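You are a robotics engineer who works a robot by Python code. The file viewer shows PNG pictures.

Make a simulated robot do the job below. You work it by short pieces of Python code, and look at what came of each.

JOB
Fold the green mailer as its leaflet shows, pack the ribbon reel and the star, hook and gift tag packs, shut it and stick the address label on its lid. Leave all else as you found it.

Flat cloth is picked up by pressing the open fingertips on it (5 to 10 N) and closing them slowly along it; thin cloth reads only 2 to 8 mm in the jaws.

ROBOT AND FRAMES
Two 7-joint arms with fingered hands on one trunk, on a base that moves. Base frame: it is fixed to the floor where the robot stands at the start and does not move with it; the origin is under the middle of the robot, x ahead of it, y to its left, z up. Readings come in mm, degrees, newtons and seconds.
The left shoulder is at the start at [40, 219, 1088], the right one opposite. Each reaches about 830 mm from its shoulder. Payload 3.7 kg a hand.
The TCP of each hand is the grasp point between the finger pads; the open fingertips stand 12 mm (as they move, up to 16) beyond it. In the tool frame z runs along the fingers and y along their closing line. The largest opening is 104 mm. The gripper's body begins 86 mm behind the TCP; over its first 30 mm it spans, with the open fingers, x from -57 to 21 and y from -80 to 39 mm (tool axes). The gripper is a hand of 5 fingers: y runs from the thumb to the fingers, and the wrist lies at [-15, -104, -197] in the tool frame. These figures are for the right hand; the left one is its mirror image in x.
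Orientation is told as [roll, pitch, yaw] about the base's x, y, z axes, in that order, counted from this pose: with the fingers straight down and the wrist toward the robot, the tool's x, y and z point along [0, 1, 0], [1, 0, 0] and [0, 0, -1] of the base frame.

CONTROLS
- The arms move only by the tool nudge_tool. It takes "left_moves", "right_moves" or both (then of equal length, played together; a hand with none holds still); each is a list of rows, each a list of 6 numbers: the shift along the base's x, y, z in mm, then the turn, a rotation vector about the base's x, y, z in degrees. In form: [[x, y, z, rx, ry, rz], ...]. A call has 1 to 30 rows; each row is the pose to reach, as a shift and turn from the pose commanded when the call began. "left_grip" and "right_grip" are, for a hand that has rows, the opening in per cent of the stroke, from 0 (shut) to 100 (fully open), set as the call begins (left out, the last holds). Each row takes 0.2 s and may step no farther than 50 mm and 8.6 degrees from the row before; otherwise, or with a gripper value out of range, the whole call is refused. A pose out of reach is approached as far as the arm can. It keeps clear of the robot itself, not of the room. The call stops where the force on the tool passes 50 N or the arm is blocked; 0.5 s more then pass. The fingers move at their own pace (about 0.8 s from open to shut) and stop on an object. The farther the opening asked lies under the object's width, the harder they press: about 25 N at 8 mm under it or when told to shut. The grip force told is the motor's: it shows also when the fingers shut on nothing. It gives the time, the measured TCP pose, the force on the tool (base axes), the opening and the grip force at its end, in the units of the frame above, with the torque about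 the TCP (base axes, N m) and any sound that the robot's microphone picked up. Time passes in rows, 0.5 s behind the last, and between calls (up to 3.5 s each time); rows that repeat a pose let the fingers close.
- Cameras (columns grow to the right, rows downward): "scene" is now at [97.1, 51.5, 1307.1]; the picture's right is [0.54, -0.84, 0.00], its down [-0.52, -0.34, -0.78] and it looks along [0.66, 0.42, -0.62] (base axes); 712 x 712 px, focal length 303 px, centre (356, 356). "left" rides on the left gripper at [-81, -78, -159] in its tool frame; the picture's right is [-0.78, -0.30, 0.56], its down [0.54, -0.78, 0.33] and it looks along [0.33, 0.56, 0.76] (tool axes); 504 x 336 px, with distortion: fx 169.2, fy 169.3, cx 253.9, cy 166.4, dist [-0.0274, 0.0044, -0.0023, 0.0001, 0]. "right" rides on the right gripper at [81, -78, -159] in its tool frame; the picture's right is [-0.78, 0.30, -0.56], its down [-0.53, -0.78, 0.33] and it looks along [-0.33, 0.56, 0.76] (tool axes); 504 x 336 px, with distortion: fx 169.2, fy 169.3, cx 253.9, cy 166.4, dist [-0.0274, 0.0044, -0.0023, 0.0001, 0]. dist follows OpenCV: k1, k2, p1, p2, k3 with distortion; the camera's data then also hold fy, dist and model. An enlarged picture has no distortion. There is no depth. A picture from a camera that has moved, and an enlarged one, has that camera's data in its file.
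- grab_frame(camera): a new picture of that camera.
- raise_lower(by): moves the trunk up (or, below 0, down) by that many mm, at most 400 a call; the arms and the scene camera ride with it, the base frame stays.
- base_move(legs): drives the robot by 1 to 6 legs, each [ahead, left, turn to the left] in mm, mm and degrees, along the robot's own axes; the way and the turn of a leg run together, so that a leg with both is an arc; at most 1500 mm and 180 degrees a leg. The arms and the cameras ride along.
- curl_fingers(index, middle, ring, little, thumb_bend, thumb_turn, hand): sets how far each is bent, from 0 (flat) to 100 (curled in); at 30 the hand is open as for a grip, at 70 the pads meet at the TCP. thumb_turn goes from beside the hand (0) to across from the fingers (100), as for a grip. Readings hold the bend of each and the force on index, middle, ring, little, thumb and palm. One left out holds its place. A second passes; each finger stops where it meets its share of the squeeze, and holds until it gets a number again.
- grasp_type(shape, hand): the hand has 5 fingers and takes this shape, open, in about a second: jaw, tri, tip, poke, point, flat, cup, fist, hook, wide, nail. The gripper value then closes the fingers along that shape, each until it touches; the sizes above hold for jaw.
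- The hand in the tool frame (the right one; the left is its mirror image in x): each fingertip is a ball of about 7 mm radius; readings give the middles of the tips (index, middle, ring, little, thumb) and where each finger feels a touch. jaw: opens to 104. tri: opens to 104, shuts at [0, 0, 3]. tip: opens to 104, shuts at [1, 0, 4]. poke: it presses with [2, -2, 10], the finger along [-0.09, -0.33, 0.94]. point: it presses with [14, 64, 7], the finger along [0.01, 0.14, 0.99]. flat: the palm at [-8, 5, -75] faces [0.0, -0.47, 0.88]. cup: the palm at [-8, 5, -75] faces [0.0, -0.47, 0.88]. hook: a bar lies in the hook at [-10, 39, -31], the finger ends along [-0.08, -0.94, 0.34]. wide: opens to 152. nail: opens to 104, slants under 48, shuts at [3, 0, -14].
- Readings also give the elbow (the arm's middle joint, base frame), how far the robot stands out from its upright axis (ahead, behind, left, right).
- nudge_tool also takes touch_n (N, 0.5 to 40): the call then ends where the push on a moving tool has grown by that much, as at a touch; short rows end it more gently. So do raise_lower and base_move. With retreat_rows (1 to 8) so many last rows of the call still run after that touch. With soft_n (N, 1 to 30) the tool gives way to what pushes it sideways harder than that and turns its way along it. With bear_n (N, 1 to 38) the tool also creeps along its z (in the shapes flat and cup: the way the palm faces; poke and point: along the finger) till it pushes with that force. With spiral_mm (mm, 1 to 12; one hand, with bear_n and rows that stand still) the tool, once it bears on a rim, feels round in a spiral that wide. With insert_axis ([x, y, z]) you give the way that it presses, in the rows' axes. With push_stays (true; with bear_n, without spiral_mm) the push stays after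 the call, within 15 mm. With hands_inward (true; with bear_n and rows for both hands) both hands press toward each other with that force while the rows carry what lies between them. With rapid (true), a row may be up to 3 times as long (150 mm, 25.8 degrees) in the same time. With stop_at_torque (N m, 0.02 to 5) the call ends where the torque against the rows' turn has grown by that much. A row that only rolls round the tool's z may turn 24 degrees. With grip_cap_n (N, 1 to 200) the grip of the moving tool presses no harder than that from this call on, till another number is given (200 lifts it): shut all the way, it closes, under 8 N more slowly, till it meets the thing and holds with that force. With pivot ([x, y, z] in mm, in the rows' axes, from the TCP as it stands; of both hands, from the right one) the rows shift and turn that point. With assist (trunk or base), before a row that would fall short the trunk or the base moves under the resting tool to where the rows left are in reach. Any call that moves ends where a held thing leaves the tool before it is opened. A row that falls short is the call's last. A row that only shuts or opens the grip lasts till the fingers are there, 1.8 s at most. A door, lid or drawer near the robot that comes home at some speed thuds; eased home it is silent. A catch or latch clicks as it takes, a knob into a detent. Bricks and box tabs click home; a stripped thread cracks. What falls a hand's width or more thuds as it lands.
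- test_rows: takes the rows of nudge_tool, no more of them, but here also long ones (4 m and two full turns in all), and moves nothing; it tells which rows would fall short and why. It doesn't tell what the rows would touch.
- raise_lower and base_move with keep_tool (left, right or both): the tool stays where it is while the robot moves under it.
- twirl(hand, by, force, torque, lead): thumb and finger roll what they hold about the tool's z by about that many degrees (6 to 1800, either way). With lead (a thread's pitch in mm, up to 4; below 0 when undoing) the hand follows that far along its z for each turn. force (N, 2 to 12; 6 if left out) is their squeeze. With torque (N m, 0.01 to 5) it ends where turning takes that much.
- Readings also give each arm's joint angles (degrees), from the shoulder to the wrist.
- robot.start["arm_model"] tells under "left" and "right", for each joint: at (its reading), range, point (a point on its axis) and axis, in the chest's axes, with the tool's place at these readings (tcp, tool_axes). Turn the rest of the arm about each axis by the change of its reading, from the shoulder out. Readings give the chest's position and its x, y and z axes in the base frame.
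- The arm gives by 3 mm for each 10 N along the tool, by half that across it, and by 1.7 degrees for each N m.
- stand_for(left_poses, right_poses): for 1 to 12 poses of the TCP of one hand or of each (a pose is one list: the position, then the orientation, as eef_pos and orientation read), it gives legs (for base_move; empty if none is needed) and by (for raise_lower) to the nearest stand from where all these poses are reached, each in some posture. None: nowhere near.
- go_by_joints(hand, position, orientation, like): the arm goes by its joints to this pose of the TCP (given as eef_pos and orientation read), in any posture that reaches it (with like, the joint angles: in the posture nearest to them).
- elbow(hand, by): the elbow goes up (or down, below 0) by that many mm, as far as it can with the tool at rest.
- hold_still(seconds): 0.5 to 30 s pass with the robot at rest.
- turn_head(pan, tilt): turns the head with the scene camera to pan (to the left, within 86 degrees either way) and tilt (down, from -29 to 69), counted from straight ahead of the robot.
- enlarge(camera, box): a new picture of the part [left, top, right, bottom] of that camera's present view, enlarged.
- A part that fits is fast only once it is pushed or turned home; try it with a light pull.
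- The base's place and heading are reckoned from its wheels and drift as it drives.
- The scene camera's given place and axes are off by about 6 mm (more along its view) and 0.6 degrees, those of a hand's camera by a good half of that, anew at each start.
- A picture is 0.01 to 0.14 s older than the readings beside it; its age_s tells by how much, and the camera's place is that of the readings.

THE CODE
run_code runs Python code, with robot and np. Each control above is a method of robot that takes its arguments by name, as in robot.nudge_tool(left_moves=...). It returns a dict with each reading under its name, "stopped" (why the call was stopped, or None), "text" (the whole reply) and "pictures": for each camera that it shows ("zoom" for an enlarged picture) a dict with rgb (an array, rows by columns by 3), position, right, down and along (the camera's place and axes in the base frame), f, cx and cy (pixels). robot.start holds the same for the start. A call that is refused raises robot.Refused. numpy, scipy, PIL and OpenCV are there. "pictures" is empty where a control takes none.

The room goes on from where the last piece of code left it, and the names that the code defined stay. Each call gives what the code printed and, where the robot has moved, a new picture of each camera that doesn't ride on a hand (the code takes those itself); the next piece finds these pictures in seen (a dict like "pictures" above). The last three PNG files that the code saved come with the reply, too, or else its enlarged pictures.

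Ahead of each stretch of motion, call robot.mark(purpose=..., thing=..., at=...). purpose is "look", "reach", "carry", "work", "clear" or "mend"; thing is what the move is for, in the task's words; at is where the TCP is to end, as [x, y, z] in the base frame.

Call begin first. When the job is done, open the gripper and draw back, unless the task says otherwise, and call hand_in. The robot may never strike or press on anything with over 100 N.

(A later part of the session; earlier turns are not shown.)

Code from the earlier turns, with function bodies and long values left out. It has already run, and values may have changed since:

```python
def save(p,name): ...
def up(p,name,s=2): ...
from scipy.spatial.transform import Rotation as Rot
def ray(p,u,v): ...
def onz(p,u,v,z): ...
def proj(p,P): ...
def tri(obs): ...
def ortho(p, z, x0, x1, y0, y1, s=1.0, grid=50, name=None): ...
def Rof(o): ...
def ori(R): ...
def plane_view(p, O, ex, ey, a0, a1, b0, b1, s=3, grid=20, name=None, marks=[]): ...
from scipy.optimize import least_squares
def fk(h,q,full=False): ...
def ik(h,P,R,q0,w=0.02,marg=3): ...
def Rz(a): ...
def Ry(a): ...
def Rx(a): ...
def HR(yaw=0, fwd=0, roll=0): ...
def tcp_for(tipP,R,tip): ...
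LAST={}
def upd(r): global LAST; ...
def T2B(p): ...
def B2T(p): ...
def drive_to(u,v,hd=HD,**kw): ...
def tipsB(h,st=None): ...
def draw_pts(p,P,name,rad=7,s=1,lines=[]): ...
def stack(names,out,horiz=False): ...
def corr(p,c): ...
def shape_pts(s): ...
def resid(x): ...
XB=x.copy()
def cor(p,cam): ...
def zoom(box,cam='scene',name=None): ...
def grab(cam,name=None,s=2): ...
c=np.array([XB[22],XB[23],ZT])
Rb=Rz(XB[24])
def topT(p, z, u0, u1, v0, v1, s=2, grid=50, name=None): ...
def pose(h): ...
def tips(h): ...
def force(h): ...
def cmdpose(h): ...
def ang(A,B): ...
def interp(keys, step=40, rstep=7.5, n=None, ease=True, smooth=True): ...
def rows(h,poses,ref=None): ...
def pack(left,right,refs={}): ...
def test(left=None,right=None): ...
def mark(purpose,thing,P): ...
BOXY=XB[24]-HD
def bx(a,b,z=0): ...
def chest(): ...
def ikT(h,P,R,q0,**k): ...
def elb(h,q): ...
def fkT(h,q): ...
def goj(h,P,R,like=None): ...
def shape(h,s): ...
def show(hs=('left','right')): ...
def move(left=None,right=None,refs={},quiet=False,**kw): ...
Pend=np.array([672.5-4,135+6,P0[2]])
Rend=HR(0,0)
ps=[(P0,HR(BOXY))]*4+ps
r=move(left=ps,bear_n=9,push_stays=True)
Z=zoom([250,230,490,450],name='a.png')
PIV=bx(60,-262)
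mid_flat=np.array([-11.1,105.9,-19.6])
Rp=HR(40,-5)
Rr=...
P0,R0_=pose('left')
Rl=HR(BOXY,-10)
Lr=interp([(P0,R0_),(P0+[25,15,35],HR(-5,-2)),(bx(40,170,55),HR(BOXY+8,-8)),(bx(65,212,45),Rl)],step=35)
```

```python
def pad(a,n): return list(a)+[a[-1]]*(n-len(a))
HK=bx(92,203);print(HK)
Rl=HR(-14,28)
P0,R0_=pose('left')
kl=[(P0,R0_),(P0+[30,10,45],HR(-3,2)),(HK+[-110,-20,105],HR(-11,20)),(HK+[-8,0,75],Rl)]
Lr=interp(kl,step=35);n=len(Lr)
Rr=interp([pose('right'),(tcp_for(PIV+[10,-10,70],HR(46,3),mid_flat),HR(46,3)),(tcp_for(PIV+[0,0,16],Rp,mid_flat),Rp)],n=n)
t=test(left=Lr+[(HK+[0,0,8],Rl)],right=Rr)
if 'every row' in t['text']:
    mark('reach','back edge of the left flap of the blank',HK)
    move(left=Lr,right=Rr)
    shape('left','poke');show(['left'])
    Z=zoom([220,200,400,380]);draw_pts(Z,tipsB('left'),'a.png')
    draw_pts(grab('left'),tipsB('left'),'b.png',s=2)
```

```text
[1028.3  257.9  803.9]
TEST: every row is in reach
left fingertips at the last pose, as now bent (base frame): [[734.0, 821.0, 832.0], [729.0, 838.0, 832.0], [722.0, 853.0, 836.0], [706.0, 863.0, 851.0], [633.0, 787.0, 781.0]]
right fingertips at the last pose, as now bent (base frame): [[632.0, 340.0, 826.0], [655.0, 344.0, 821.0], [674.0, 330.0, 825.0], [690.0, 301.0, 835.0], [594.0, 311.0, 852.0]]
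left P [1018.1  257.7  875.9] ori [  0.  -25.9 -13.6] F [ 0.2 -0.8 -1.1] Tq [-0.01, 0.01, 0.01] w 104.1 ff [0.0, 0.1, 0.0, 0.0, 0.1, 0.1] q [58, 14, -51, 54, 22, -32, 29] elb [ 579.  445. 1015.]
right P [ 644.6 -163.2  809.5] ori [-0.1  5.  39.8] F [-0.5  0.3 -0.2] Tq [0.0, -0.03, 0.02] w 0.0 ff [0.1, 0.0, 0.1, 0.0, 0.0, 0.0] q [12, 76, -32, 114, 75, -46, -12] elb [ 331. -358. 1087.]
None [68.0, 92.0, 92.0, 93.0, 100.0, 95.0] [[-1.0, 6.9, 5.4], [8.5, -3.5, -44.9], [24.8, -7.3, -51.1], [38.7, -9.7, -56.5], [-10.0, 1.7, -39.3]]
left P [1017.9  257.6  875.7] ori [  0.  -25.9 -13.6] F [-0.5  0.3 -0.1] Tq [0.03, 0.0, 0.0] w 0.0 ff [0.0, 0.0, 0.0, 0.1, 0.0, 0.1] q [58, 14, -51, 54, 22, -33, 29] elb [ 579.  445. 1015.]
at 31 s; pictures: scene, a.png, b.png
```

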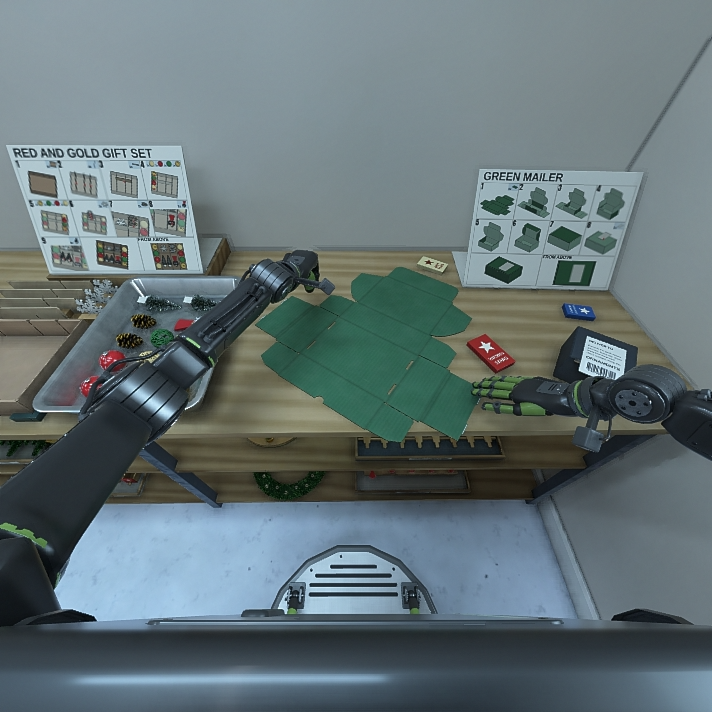

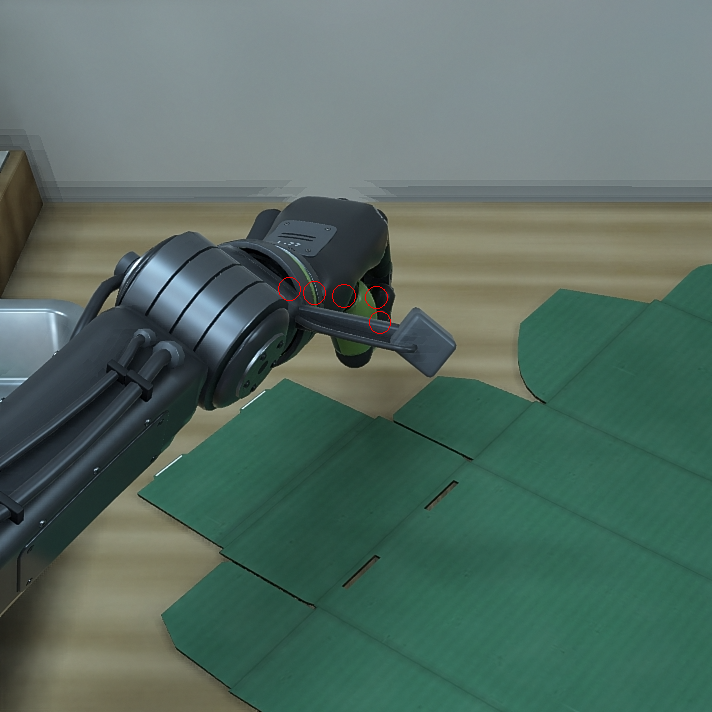

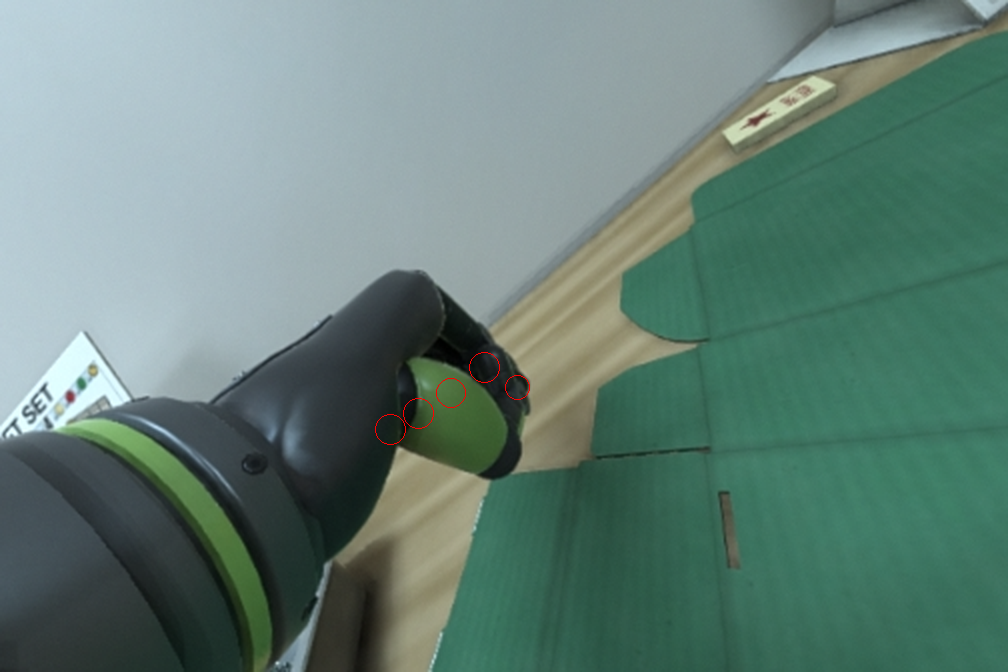

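```python
mark('work','mailer blank: hold its right corner as a pivot',pose('right')[0]-[0,0,9])
P,R=pose('right')
move(right=interp([(P,R),(P-[0,0,14],R)],step=3,ease=False),touch_n=3)
P,R=pose('right');move(right=[(P,R)]*4,refs={'right':(P,R)},bear_n=5,push_stays=True)
print(tips('right')[1],LAST.get('right_touch'))
pk=np.array([-1,6.9,5.4]);Rl=HR(-14,25)
HK=bx(91,204)
mark('reach','back edge of the left flap of the blank',HK)
move(left=interp([pose('left'),(tcp_for(HK+[0,0,11],Rl,pk),Rl)],step=20))
P,R=pose('left');move(left=interp([(P,R),(P-[0,0,13],R)],step=3,ease=False),touch_n=2)
print(tips('left')[0],LAST.get('left_touch'))
draw_pts(zoom([170,100,330,290],'left'),tipsB('left')[:1],'b.png',s=2)
```

```text
right P [ 645.3 -163.5  797.2] ori [-0.1  4.7 39.9] F [-0.1 -0.8  0.5] Tq [0.09, -0.11, -0.02] w 0.0 ff [0.0, 1.5, 0.0, 0.1, 0.0, 0.1] q [11, 75, -33, 113, 74, -44, -13] elb [ 333. -357. 1084.]
right P [ 642.6 -164.1  794.5] ori [-0.2  4.3 39.9] F [0.9 0.7 2.2] Tq [0.15, -0.25, -0.04] w 0.0 ff [0.0, 2.7, 0.0, 0.0, 0.0, 0.0] q [10, 76, -33, 113, 74, -43, -13] elb [ 334. -359. 1083.]
[ 734.  -102.   808.5] [None, [-10.8, 108.6, -17.0], None, None, None]
left P [1018.2  264.4  816.9] ori [ -0.1 -25.5 -14. ] F [-0.4  1.   0.1] Tq [0.01, -0.02, 0.02] w 0.0 ff [0.0, 0.1, 0.0, 0.0, 0.0, 0.0] q [56, 11, -52, 43, 24, -22, 26] elb [ 575.  426. 1000.]
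NOTE: ["stopped in row 5 (left hand): the force on the tool changed by as much as was asked; the commanded pose now lies on the row's line, as far along as the tool got"]
left P [1018.2  262.9  809.7] ori [ -0.1 -25.4 -14. ] F [-0.9 -0.2  1.6] Tq [-0.03, 0.01, 0.0] w 0.0 ff [1.2, 0.0, 0.1, 0.0, 0.0, 0.0] q [56, 10, -52, 40, 24, -21, 25] elb [ 576.  419. 1003.]
[1019.1  261.   807.2] [[-3.0, -0.9, 8.9], None, None, None, None]
at 37 s; pictures: scene, b.png
```

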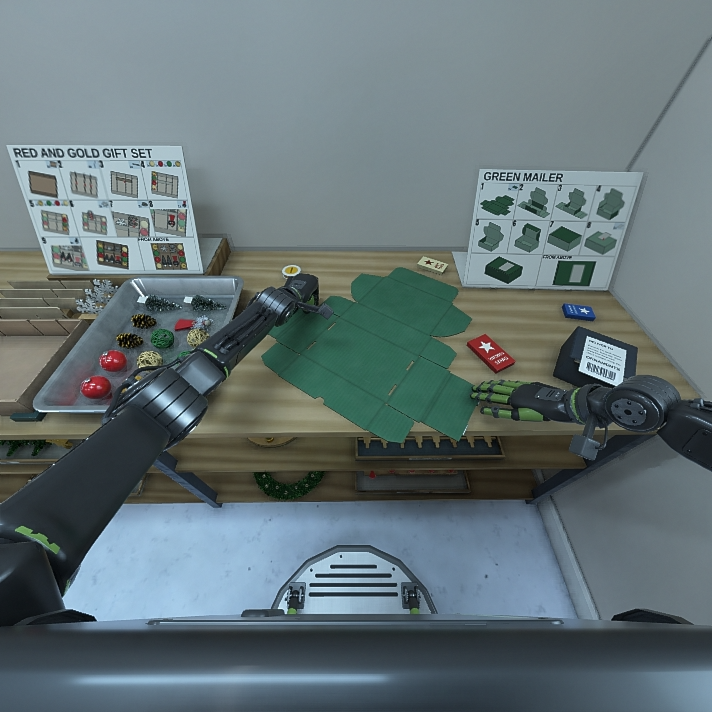

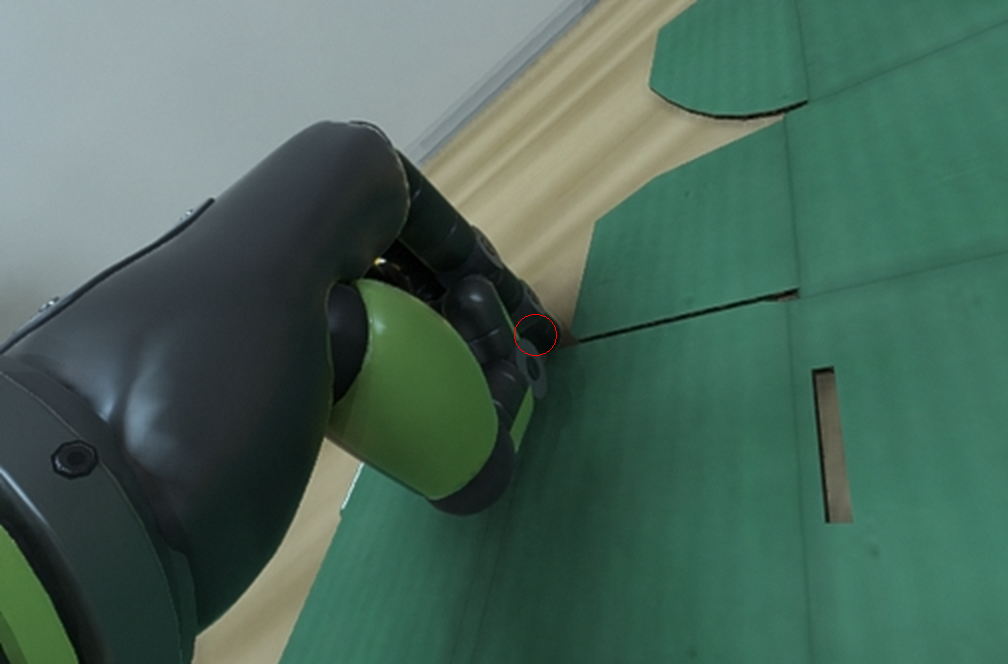

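```python
print(LAST['left_fingertips'])
pk=np.array(LAST['left_fingertips'][0])
PV=np.array([734,-102,0.]);T0=tips('left')[0].copy();Rl=pose('left')[1]
def arcpt(th): 
    p=Rz(th)@((T0-PV)*[1,1,0])+PV;p[2]=T0[2];return p
mark('work','mailer blank: swing it square to the table edge',arcpt(35.6))
ps=[(tcp_for(arcpt(t),Rl,pk),Rl) for t in (0,0.4,1.2,2.5,4,5.5,7)]
move(left=ps,bear_n=2.5)
print(tips('left')[0],LAST.get('left_touch'));show(['right'])
Z=zoom([230,230,490,470],name='a.png')
```

```text
[[-1.6, 0.1, 2.8], [9.0, -3.6, -47.9], [25.6, -7.4, -54.3], [36.8, -7.6, -61.7], [-5.9, -3.2, -40.9]]
left P [973.3 296.9 808.2] ori [ -0.2 -25.7 -14. ] F [1.8 0.3 2.4] Tq [-0.0, -0.04, -0.03] w 0.0 ff [3.9, 0.0, 0.1, 0.0, 0.0, 0.0] q [46, 20, -48, 62, 18, -28, 30] elb [538. 477. 967.]
[975.1 293.9 805.7] [[-1.6, 0.1, 8.4], None, None, None, None]
right P [ 643.  -163.7  795.6] ori [-0.3  3.6 39.8] F [ 0.2 -1.   6.8] Tq [0.35, -0.53, 0.0] w 0.0 ff [0.0, 6.1, 0.0, 0.0, 0.0, 0.0] q [10, 76, -33, 113, 75, -42, -14] elb [ 332. -360. 1084.]
at 39 s; pictures: scene, a.png
```

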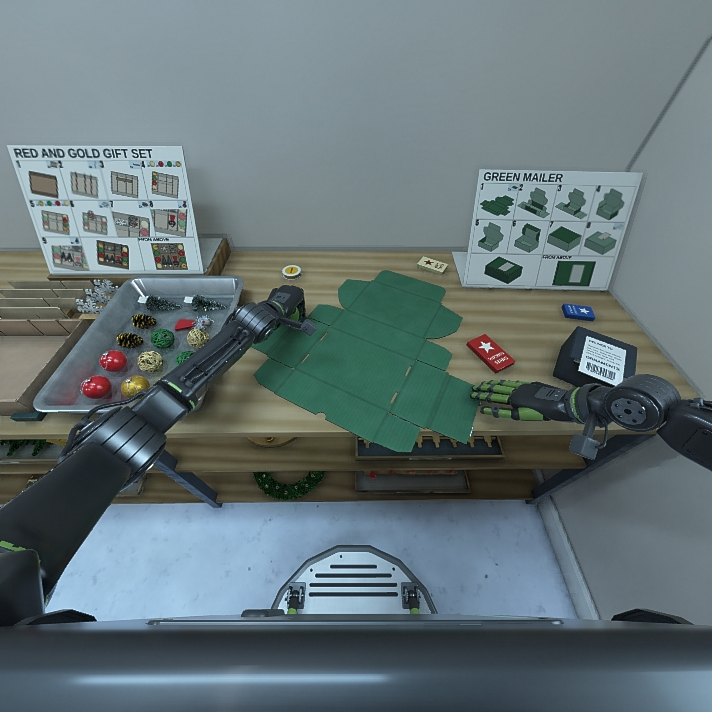

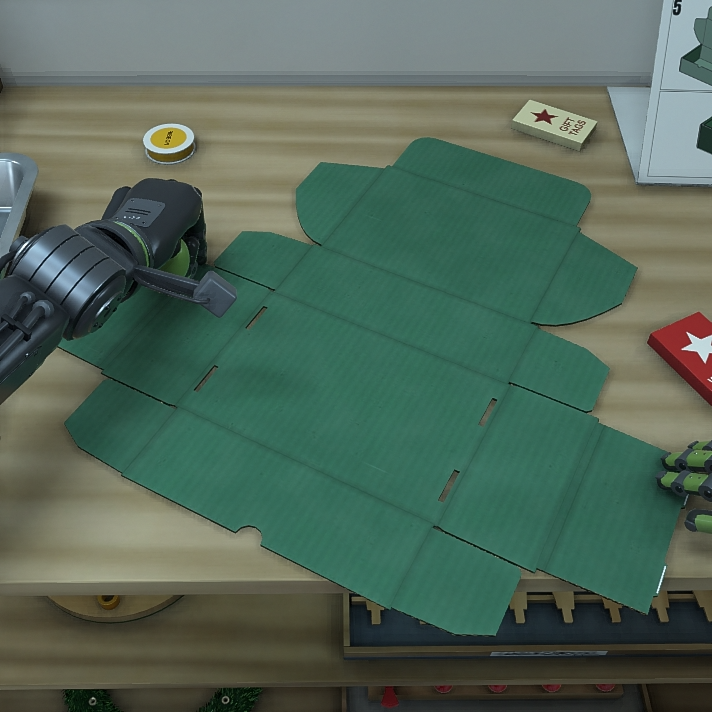

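```python
SP=shape_pts(XB[25:33])
def fit_base(p,ob,z=803.3):
    A=np.array([SP[k] if isinstance(k,str) else k for k in ob]);B=np.array([B2T(onz(p,*uv,z))[:2] for uv in ob.values()])
    a=A-A.mean(0);b=B-B.mean(0);th=np.degrees(np.arctan2((a[:,0]*b[:,1]-a[:,1]*b[:,0]).sum(),(a*b).sum()))
    c=B.mean(0)-Rz(th)[:2,:2]@A.mean(0);print('centre',c,'yaw',round(th,2),'res',np.abs(B-c-A@Rz(th)[:2,:2].T).max().round(1))
    return np.r_[c,z],th
BOXC,BOXY=fit_base(Z,dict(LB=(257,318),LF=(206,378),RB=(488,411),RF=(449,486)))
T0=tips('left')[0].copy();Rl=pose('left')[1]
tot=-BOXY
n=18;t=np.arange(1,n+1)/n;t=t*t*(3-2*t)*0.5+t*0.5
ps=[(tcp_for(arcpt(tot*s),HR(-14+4*s,25.7-6*s),pk),HR(-14+4*s,25.7-6*s)) for s in t]
test(left=ps)
move(left=ps,refs={'left':pose('left')},bear_n=2.5)
print(tips('left')[0],LAST.get('left_touch'));show(['right'])
Z=zoom([200,260,520,530],name='a.png')
```

```text
centre [806.3 153.3] yaw -28.81 res 0.9
TEST: every row is in reach
left fingertips at the last pose, as now bent (base frame): [[404.0, 732.0, 803.0], [380.0, 733.0, 848.0], [368.0, 744.0, 855.0], [360.0, 754.0, 861.0], [389.0, 720.0, 843.0]]
left P [752.8 363.9 808.4] ori [  0.1 -19.6 -10. ] F [ 0.4 -0.1  3.7] Tq [-0.02, -0.01, -0.02] w 0.0 ff [3.8, 0.0, 0.1, 0.0, 0.1, 0.1] q [11, 45, -35, 117, 6, -51, 46] elb [375. 603. 940.]
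[751.7 360.9 805.7] [[-5.0, -1.9, 7.0], None, None, None, None]
right P [ 643.8 -165.3  796. ] ori [-0.3  3.6 39.8] F [0.9 0.2 6. ] Tq [0.37, -0.53, 0.03] w 0.0 ff [0.0, 6.1, 0.1, 0.0, 0.0, 0.1] q [9, 76, -33, 113, 75, -42, -14] elb [ 332. -360. 1084.]
at 43 s; pictures: scene, a.png
```

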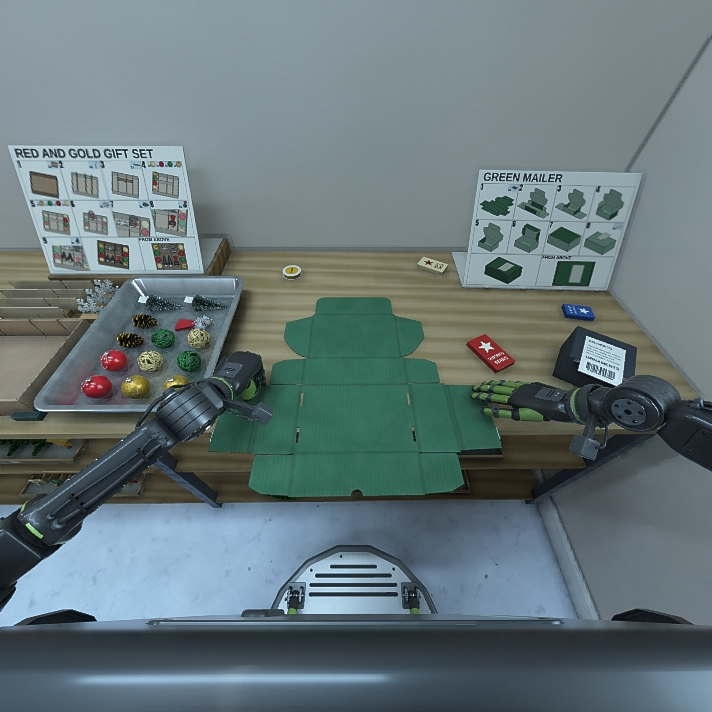

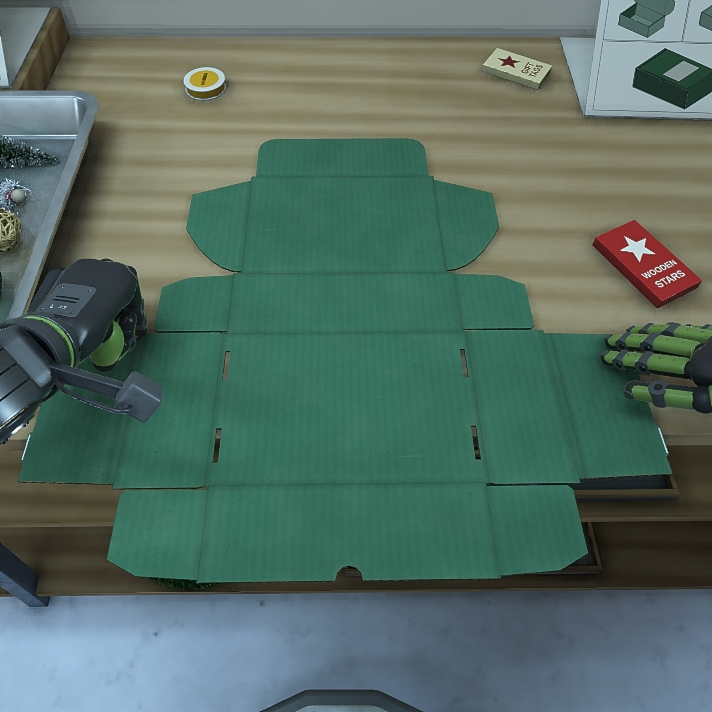

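```python
BOXC,BOXY=fit_base(Z,dict(LB=(226,364),LF=(217,445),RB=(464,363),RF=(476,442)))
Rl=HR(-25,12)
tgt=bx(-68,10,0);print(tgt)
P0,R0_=pose('left')
kl=[(P0,R0_),(P0+[0,-12,28],HR(-11,19)),(tcp_for(tgt+[20,40,35],Rl,pk),HR(-22,13)),(tcp_for(tgt+[0,0,11],Rl,pk),Rl)]
Lr=interp(kl,step=35)
Rw=HR(62,14)
P0,R0_=pose('right')
kr=[(P0,R0_),(P0+[15,5,40],HR(43,0)),(tcp_for(bx(190,-215,75),HR(56,10),mid_flat),HR(56,10)),(tcp_for(bx(232,-200,45),Rw,mid_flat),Rw)]
Rr=interp(kr,step=35);n=max(len(Lr),len(Rr));Lr=interp(kl,n=n);Rr=interp(kr,n=n)
t=test(left=Lr,right=Rr+[(tcp_for(bx(255,-145,12),Rw,mid_flat),Rw)])
P,R=tcp_for(bx(250,-150,14),Rw,mid_flat),Rw
print(P+R@[-15,-104,-197],P+R@[81,-78,-159]);print(P+np.array(LAST['right_fingertips'])@R.T)
if 'every row' in t['text']:
    mark('reach','overhanging front of the base, and the lid wing',tgt)
    move(left=Lr,right=Rr);print(tips('left')[0]);print(tips('right'))
```

```text
centre [671.7 156.8] yaw -0.06 res 0.9
[603.8 166.9 803.3]
TEST: every row is in reach
left fingertips at the last pose, as now bent (base frame): [[393.0, 484.0, 813.0], [379.0, 493.0, 861.0], [371.0, 508.0, 868.0], [367.0, 520.0, 875.0], [383.0, 479.0, 855.0]]
right fingertips at the last pose, as now bent (base frame): [[723.0, 535.0, 813.0], [744.0, 549.0, 810.0], [767.0, 542.0, 812.0], [792.0, 520.0, 816.0], [700.0, 487.0, 827.0]]
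[ 809.3 -213.   938.7] [ 740.7 -137.6  908.1]
[[896.1   8.3 818.6]
 [921.8   6.5 817.4]
 [935.4 -12.  819. ]
 [943.1 -44.8 822.2]
 [849.6 -18.2 831.7]]
left P [602.4 166.5 817.4] ori [  0.3 -11.6 -24.8] F [ 0.3 -0.6  0.4] Tq [-0.04, 0.02, 0.0] w 0.0 ff [0.0, 0.1, 0.0, 0.0, 0.0, 0.0] q [12, 23, -58, 132, -9, -80, 41] elb [382. 491. 880.]
right P [ 845.8 -125.7  800.3] ori [  0.5 -12.7  62.3] F [ 0.   0.  -0.7] Tq [0.02, -0.02, 0.0] w 0.0 ff [0.0, 0.1, 0.0, 0.0, 0.0, 0.0] q [46, 37, -33, 52, 96, -69, -74] elb [ 503. -238. 1001.]
[600.2 164.1 814.8]
[[876.4 -41.7 844.4]
 [902.1 -43.3 842.7]
 [915.8 -61.7 844.3]
 [923.8 -94.3 848. ]
 [830.4 -68.3 858.7]]
at 45 s; pictures: scene
```

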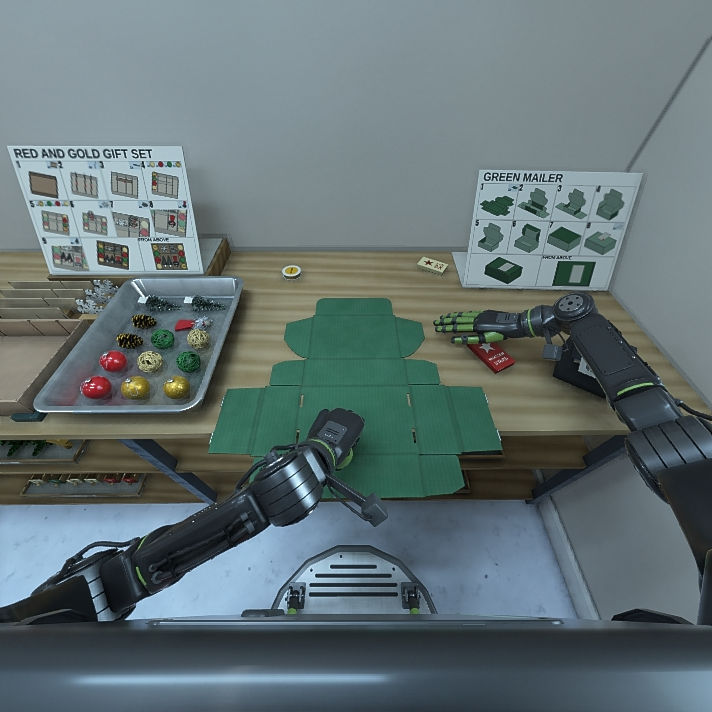

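```python
P,R=pose('left')
mark('work','mailer blank: press the overhang to tip the lid up',P+[1,0,-13.5])
move(left=interp([(P,R),(P+[1,0,-13.5],R)],n=5,ease=False))
print(tips('left')[0])
Z=zoom([200,260,520,530],name='a.png');Rr_=grab('right','b.png')
```

```text
left P [605.1 167.1 805.2] ori [  0.2 -11.8 -24.8] F [-0.6 -0.1  2.5] Tq [-0.03, 0.01, -0.06] w 0.0 ff [3.1, 0.0, 0.0, 0.0, 0.0, 0.0] q [12, 24, -59, 130, -9, -77, 42] elb [381. 497. 877.]
[602.3 166.  802.6]
at 47 s; pictures: scene, a.png, b.png
```

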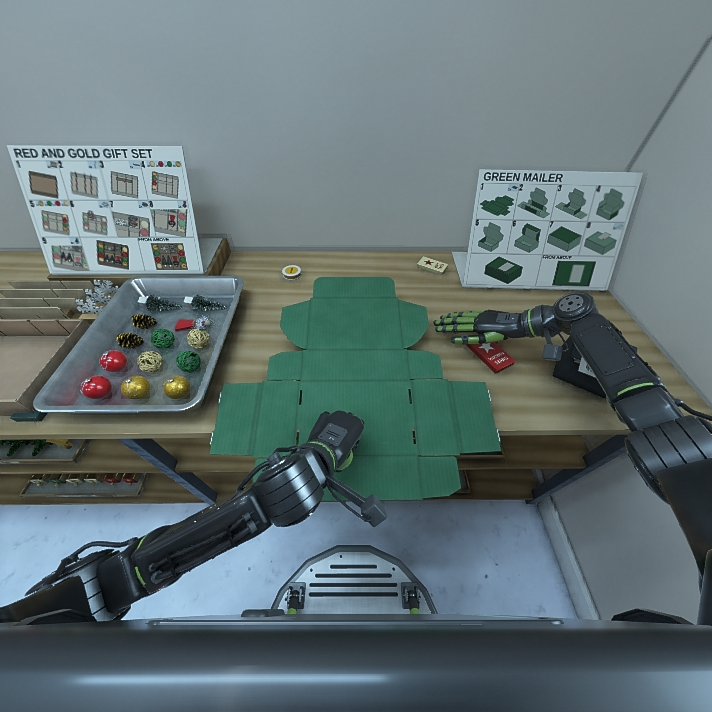

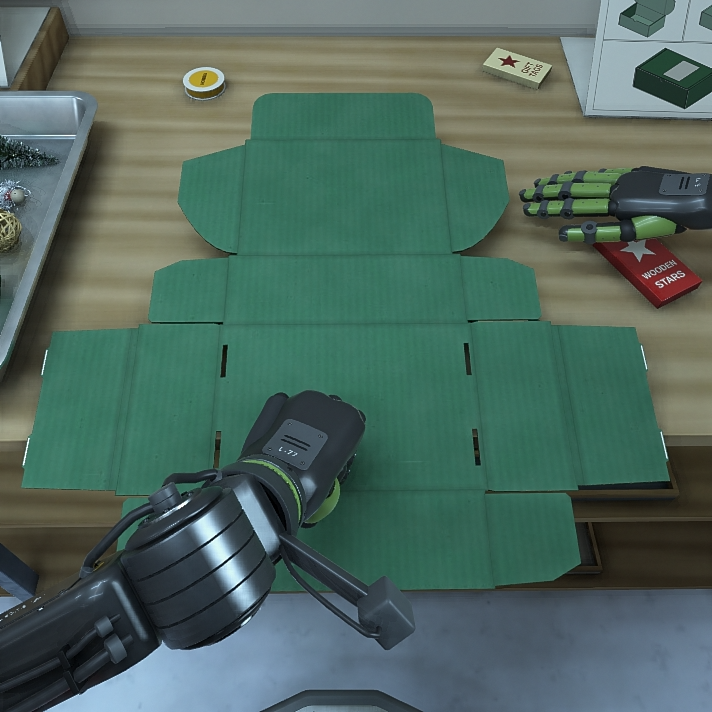

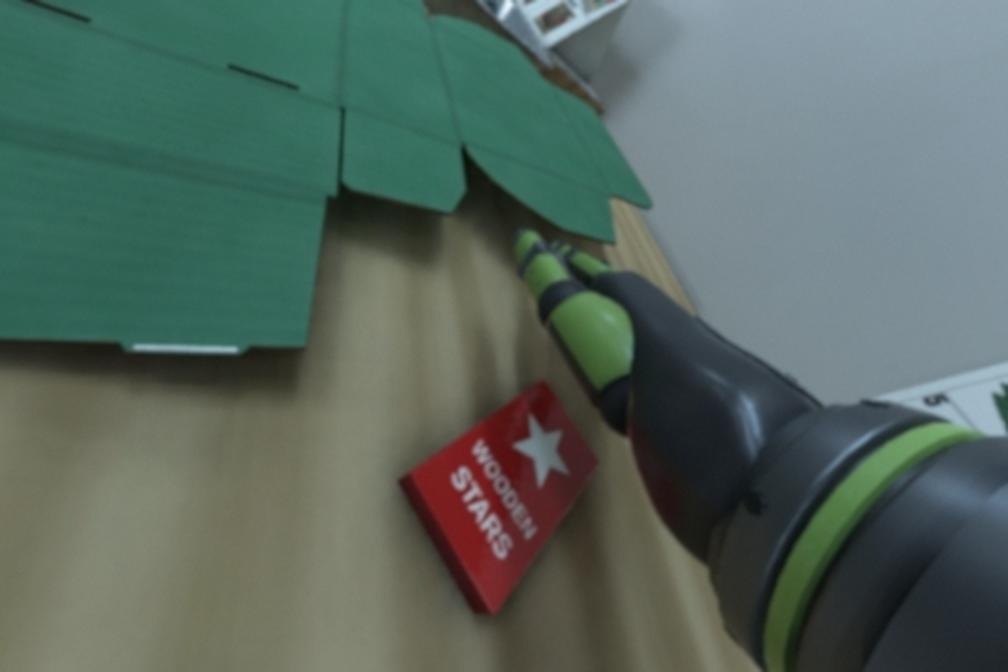

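```python
def rotab(axis,pt,deg):
    M=np.eye(4);R=Rot.from_rotvec(np.radians(deg)*np.array(axis,float)).as_matrix();M[:3,:3]=R;M[:3,3]=np.array(pt,float)-R@np.array(pt,float);return M
HZ=-1.5
def mir(L): return [(a,-b) for a,b in L]
ear=[(81,117.5),(81,187),(85,191),(136,191),(149,165),(152,117.5)]
wing=[(156,109.5),(158,122),(168,138),(190,158),(220,177.5),(275,177.5),(298,109.5)]
outer=[(-79,120.5),(79,120.5),(79,198),(-79,198)];spine=[(-75,198),(75,198),(75,205),(-75,205)];inner=[(-75,205),(75,205),(72,279.5),(-72,279.5)]
PAN={'base':(None,None,None,[(-77.5,-120.5),(77.5,-120.5),(77.5,120.5),(-77.5,120.5)]),
'front':('base',(0,1,0),(-77.5,0),[(-77.5,-117.5),(-77.5,117.5),(-154,117.5),(-154,-117.5)]),
'back':('base',(0,-1,0),(77.5,0),[(77.5,-117.5),(77.5,117.5),(154,117.5),(154,-117.5)]),
'lid':('back',(0,-1,0),(154,0),[(154,-109.5),(154,109.5),(305,109.5),(305,-109.5)]),
'tuck':('lid',(0,-1,0),(305,0),[(305,-104.5),(305,104.5),(358,104.5),(371,99),(376,86),(376,-86),(371,-99),(358,-104.5)]),
'wl':('lid',(1,0,0),(0,109.5),wing),'wr':('lid',(-1,0,0),(0,-109.5),mir(wing)),
'bl':('back',(1,0,0),(0,117.5),ear),'br':('back',(-1,0,0),(0,-117.5),mir(ear)),
'fl':('front',(1,0,0),(0,117.5),[(-a,b) for a,b in ear]),'fr':('front',(-1,0,0),(0,-117.5),[(-a,-b) for a,b in ear]),
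'ol':('base',(1,0,0),(0,120.5),outer),'sl':('ol',(1,0,0),(0,198),spine),'il':('sl',(1,0,0),(0,205),inner),
'or':('base',(-1,0,0),(0,-120.5),mir(outer)),'sr':('or',(-1,0,0),(0,-198),mir(spine)),'ir':('sr',(-1,0,0),(0,-205),mir(inner))}
BS={k:0. for k in PAN};BS.update(u=BOXC[0],v=BOXC[1],z=803.3,yaw=BOXY,tilt=0.,roll=0.)
def PM(n,S):
    if n=='base':
        M=np.eye(4);M[:3,:3]=Rz(S['yaw'])@Ry(-S['tilt'])@Rx(S['roll']);M[:3,3]=[S['u'],S['v'],S['z']];return M
    par,ax,pt,_=PAN[n];return PM(par,S)@rotab(ax,(pt[0],pt[1],HZ),S[n])
def PP(n,a,b,d=0,S=None): return (PM(n,S or BS)@[a,b,d,1])[:3]
def overlay(p,S=None,name='a.png',s=1,hands=(),only=None):
    S=S or BS
    L=[[T2B(PP(n,a,b,0,S)) for a,b in v[3]+v[3][:1]] for n,v in PAN.items() if not only or n in only]
    L+=[[T2B(PP('base',sa*a,sb*b,0,S)) for a,b in [(25,112),(57,112),(57,116),(25,116),(25,112)]] for sa in(1,-1) for sb in (1,-1)]
    draw_pts(p,[t for h in hands for t in tipsB(h)],name,s=s,lines=L)
def fit(obs,free,S=None,prior=0.02):
    # obs: (picture, panel, a, b, (u,v)) 
    S=dict(S or BS);x0=np.array([S[k] for k in free],float)
    def f(x):
        S.update(zip(free,x));return np.r_[np.concatenate([proj(o[0],T2B(PP(o[1],o[2],o[3],o[5] if len(o)>5 else 0,S)))-o[4] for o in obs]),prior*(x-x0)]
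    s=least_squares(f,x0);f(s.x);print({k:round(float(S[k]),1) for k in free},'res',np.round(s.fun[:2*len(obs)],1));return S
ob=[(Z,'base',41,114,(224,360)),(Z,'base',-41,114,(218,448)),(Z,'base',41,-114,(467,359)),(Z,'base',-41,-114,(477,447)),(Z,'wr',275,-177.5,(503,160)),(Z,'wl',275,177.5,(184,161)),(Z,'lid',305,109.5,(245,140)),(Z,'lid',305,-109.5,(441,140)),(Z,'back',154,-109.5,(453,253)),(Z,'back',154,109.5,(237,254)),(Rr_,'wr',275,-177.5,(306.5,121.5)),(Z,'back',77.5,117.5,(225,323)),(Z,'back',77.5,-117.5,(467,322))]
S=fit(ob,['u','v','z','yaw','tilt','back','lid'])
print(PP('wr',220,-177.5,-3,S),PP('wr',275,-177.5,-3,S),PP('wr',220,-140,-3,S),PP('br',136,-191,-3,S))
overlay(Z,S)
```

```text
{'u': 668.4, 'v': 155.8, 'z': 810.8, 'yaw': -0.1, 'tilt': 12.3, 'back': -0.5, 'lid': -3.0} res [ 0.5 -0.1 -0.2  0.5  0.4 -0.8 -1.1 -0.8  0.7  0.3 -0.7  0.4  1.8  0.5 -0.5 -0.1 -0.4  0.   0.1  0.1  1.9  0.1 -1.4  0.9  0.5  0.3]
[884.3 -22.1 850.3] [938.7 -22.2 858.8] [884.4  15.4 850.3] [801.6 -35.4 836.5]
at 47 s; pictures: a.png
```

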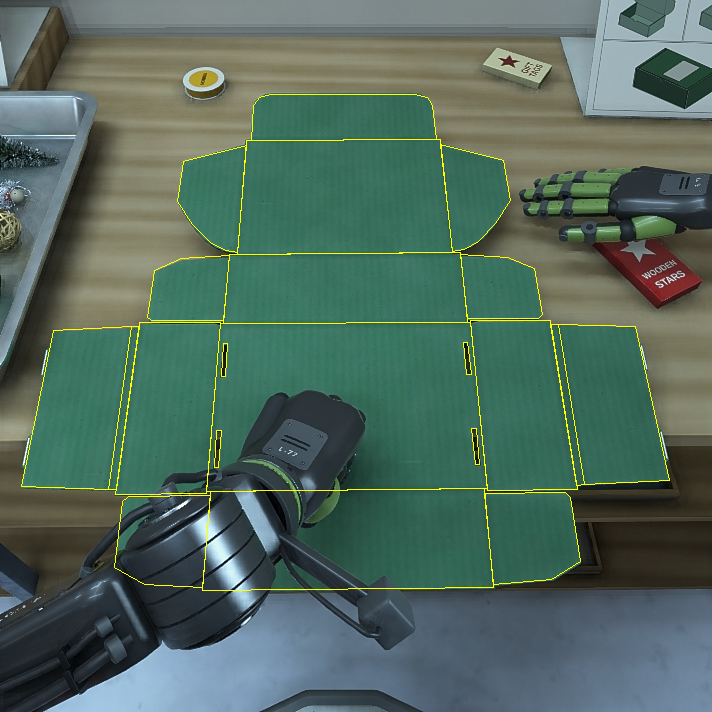

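```python
BS.update(u=670.5,v=156.2,z=803.3,yaw=0)
idx_flat=np.array([12.2,96.1,-23.4])
Rw=HR(70,21);I0=np.array([879,16,832.])
Pw=tcp_for(I0,Rw,idx_flat)
print(Pw+np.array(LAST['right_fingertips'])@Rw.T,Pw+Rw@[-15,-104,-197])
P0,R0_=pose('right')
Rr=interp([(P0,R0_),(Pw+[-14,-45,2],HR(67,19)),(Pw,Rw)],step=15)
t=test(right=Rr)
if 'every row' in t['text']:
    mark('reach','under the right wing of the lid',Pw)
    move(right=Rr);print(tips('right'))
    Z=zoom([330,260,560,430],name='a.png')
```

```text
[[879.   16.  832. ]
 [904.7  17.9 832.1]
 [920.7   1.3 832.4]
 [934.1 -30.6 832.6]
 [836.2 -17.9 839.4]] [ 819.4 -227.3  922.4]
TEST: every row is in reach
right fingertips at the last pose, as now bent (base frame): [[705.0, 525.0, 833.0], [724.0, 542.0, 832.0], [747.0, 538.0, 832.0], [776.0, 519.0, 833.0], [689.0, 474.0, 840.0]]
right P [863.7 -64.  776.4] ori [  0.  -20.6  69.9] F [-0.8 -0.9 -0.5] Tq [0.02, -0.0, 0.03] w 0.0 ff [0.0, 0.1, 0.1, 0.1, 0.1, 0.0] q [50, 26, -31, 35, 99, -72, -92] elb [ 531. -186.  997.]
[[880.3  16.9 832.1]
 [906.   18.8 832.1]
 [922.    2.2 832.5]
 [934.3 -29.5 833.8]
 [837.5 -16.8 839.9]]
at 49 s; pictures: scene, a.png
```

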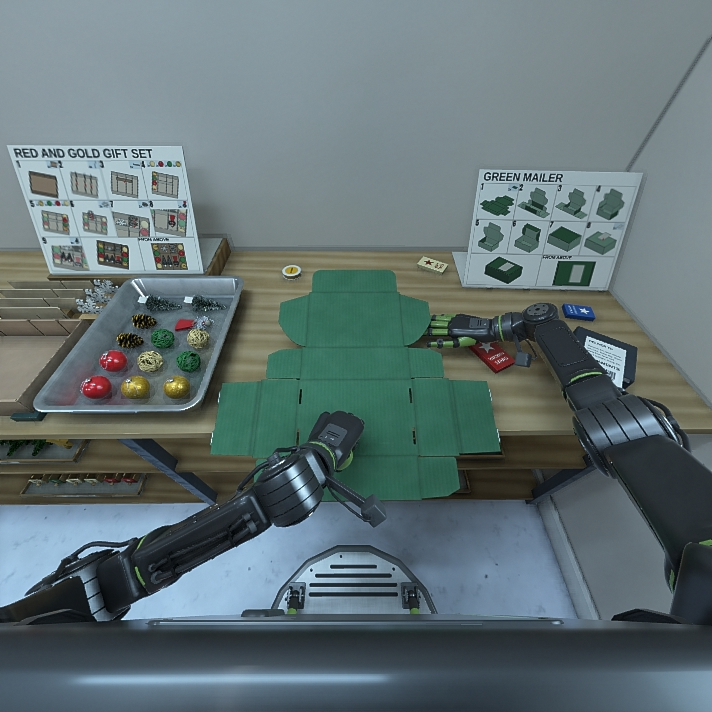

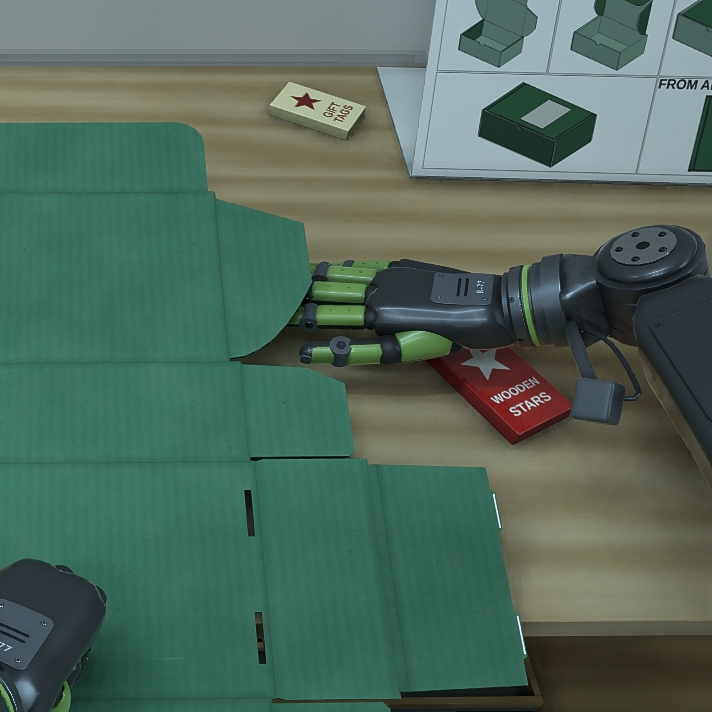

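```python
show(['left'])
Rl=HR(-5,27);tgt=np.array([698,165,803.3])
P0,R0_=pose('left')
kl=[(P0,R0_),(P0+[1,0,6],R0_),(P0+[8,0,22],HR(-23,13)),(tcp_for(tgt+[-20,0,38],Rl,pk),HR(-10,24)),(tcp_for(tgt+[0,0,20],Rl,pk),Rl)]
Lr=interp(kl,step=16,rstep=4)
mark('reach','base of the mailer: hold it down',tgt)
move(left=Lr)
Z=zoom([200,260,520,530],name='a.png')
```

```text
left P [604.8 167.1 805.3] ori [  0.1 -11.7 -24.9] F [-1.3  0.9  3.3] Tq [-0.01, -0.01, -0.01] w 0.0 ff [3.5, 0.0, 0.0, 0.1, 0.0, 0.0] q [12, 24, -59, 130, -9, -77, 42] elb [381. 497. 877.]
left P [697.5 166.9 823.2] ori [  0.4 -26.8  -5.4] F [-0.   1.5  0.6] Tq [-0.01, -0.0, 0.04] w 0.0 ff [0.2, 0.1, 0.0, 0.0, 0.0, 0.0] q [12, 15, -57, 118, -34, -74, 56] elb [387. 447. 867.]
at 52 s; pictures: scene, a.png
```

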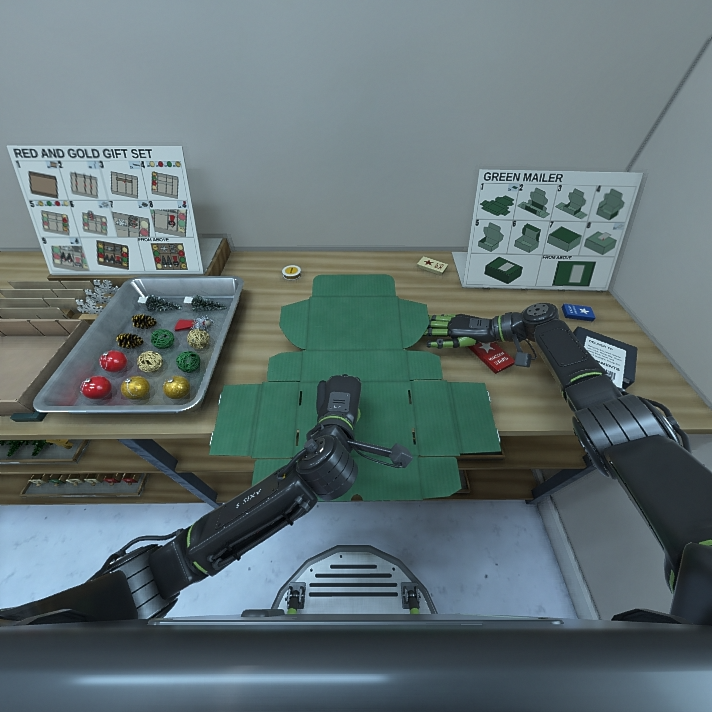

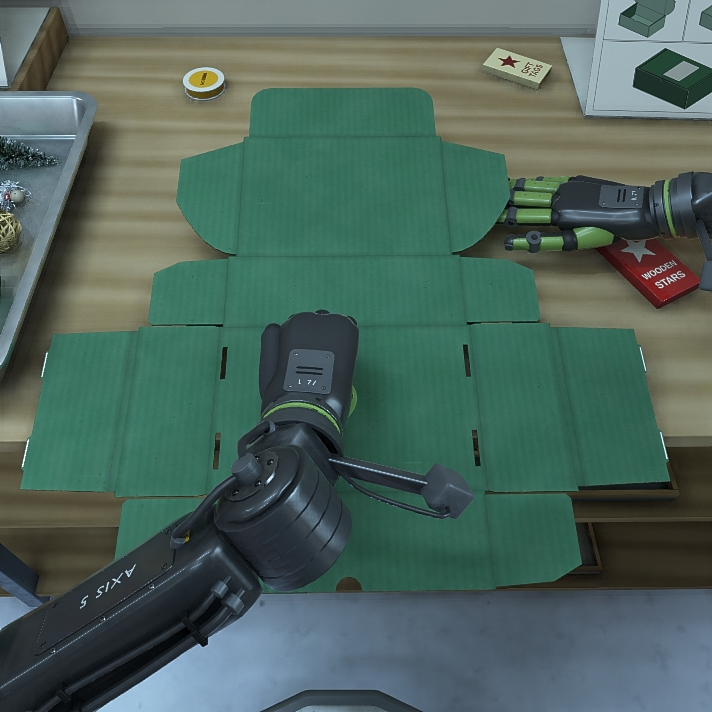

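```python
P,R=pose('left')
mark('work','base of the mailer: hold it down',P-[0,0,12])
move(left=interp([(P,R),(P-[0,0,12.5],R)],n=4,ease=False))
P,R=pose('left');move(left=[(P,R)]*6,refs={'left':(P,R)},bear_n=18,push_stays=True);print(tips('left')[0],LAST['left_fingertips'][0]);show(['right'])
Z=zoom([200,260,520,530]);overlay(Z,dict(BS,back=17,u=668))
```

```text
left P [696.1 167.8 815.4] ori [  0.4 -27.3  -5.2] F [-0.1  1.6  6.6] Tq [-0.02, -0.06, -0.02] w 0.0 ff [6.0, 0.0, 0.0, 0.0, 0.0, 0.0] q [12, 15, -57, 116, -35, -72, 58] elb [381. 446. 867.]
left P [697.7 166.5 811.8] ori [ -0.3 -28.   -5.1] F [-2.8  2.9 18.5] Tq [-0.06, -0.1, 0.0] w 0.0 ff [18.2, 0.0, 0.1, 0.0, 0.0, 0.0] q [11, 15, -57, 115, -36, -70, 59] elb [377. 452. 866.]
[699.3 164.7 809.7] [-1.6, 0.6, 2.7]
right P [862.1 -64.6 776.7] ori [ -0.1 -20.6  69.8] F [ 0.8 -0.6 -1.1] Tq [-0.04, 0.1, -0.04] w 96.0 ff [1.8, 0.1, 0.1, 0.0, 0.0, 0.0] q [50, 25, -31, 35, 99, -72, -92] elb [ 538. -181.  994.]
at 55 s; pictures: scene, a.png
```

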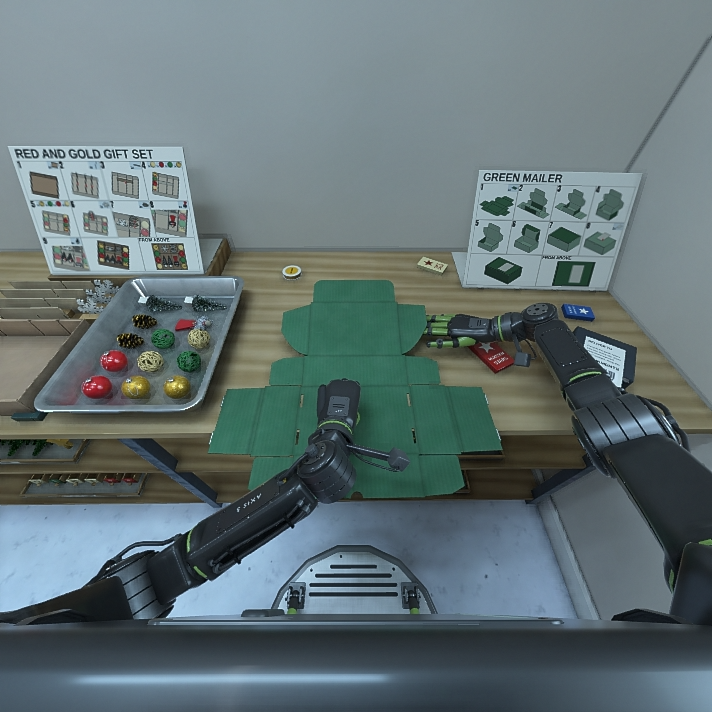

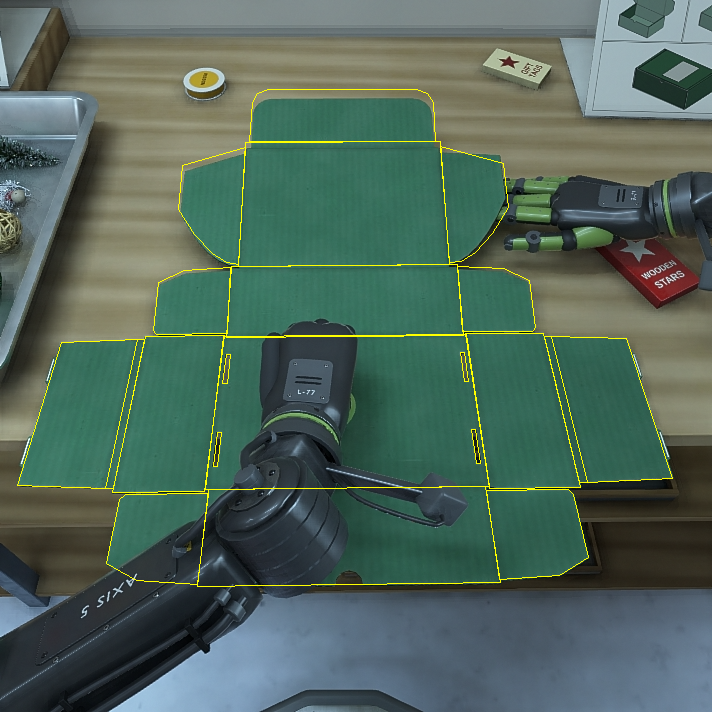

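```python
BS.update(u=668.5,v=156,yaw=0.3)
def back_pose(th):
    S=dict(BS,back=th,lid=0,wr=0);y=np.interp(th,[17,35,65,130],[70,76,92,94]);R=HR(y,np.interp(th,[17,65],[20.6,18]))
    return tcp_for(PP('wr',212,-138,-10,S),R,idx_flat),R
ths=np.linspace(20,112,18)
Rr=[back_pose(t) for t in ths]
print(pose('right')[0],Rr[0][0]);t=test(right=Rr)
if 'every row' in t['text']:
    mark('work','back wall of the mailer: fold it up',Rr[-1][0])
    move(right=Rr);show(['left']);print(tips('right')[0],LAST.get('right_touch'))
    Z=zoom([200,230,520,530]);overlay(Z,dict(BS,back=112));up(grab('right'),'b.png');up(grab('left'),'c.png')
```

```text
[862.1 -64.6 776.7] [860.9 -62.3 784.3]
TEST: every row is in reach
right fingertips at the last pose, as now bent (base frame): [[563.0, 425.0, 929.0], [573.0, 448.0, 925.0], [595.0, 454.0, 930.0], [629.0, 448.0, 932.0], [568.0, 372.0, 940.0]]
right P [722.2 -63.2 878.6] ori [  0.1 -18.7  93.2] F [0.8 0.6 1.6] Tq [0.08, 0.09, -0.07] w 0.1 ff [1.3, 0.0, 0.1, 0.1, 0.1, 0.1] q [39, 45, -30, 80, 108, -88, -77] elb [ 459. -271.  996.]
left P [697.8 166.  812.2] ori [ -0.3 -28.   -5.1] F [-0.1 -0.1 18.9] Tq [-0.08, -0.2, 0.0] w 0.0 ff [17.8, 0.0, 0.0, 0.1, 0.1, 0.0] q [11, 15, -57, 115, -36, -70, 59] elb [381. 450. 866.]
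[706.3  19.4 930.4] [[16.7, 97.4, -20.9], None, None, None, None]
at 59 s; pictures: scene, a.png, b.png, c.png
```

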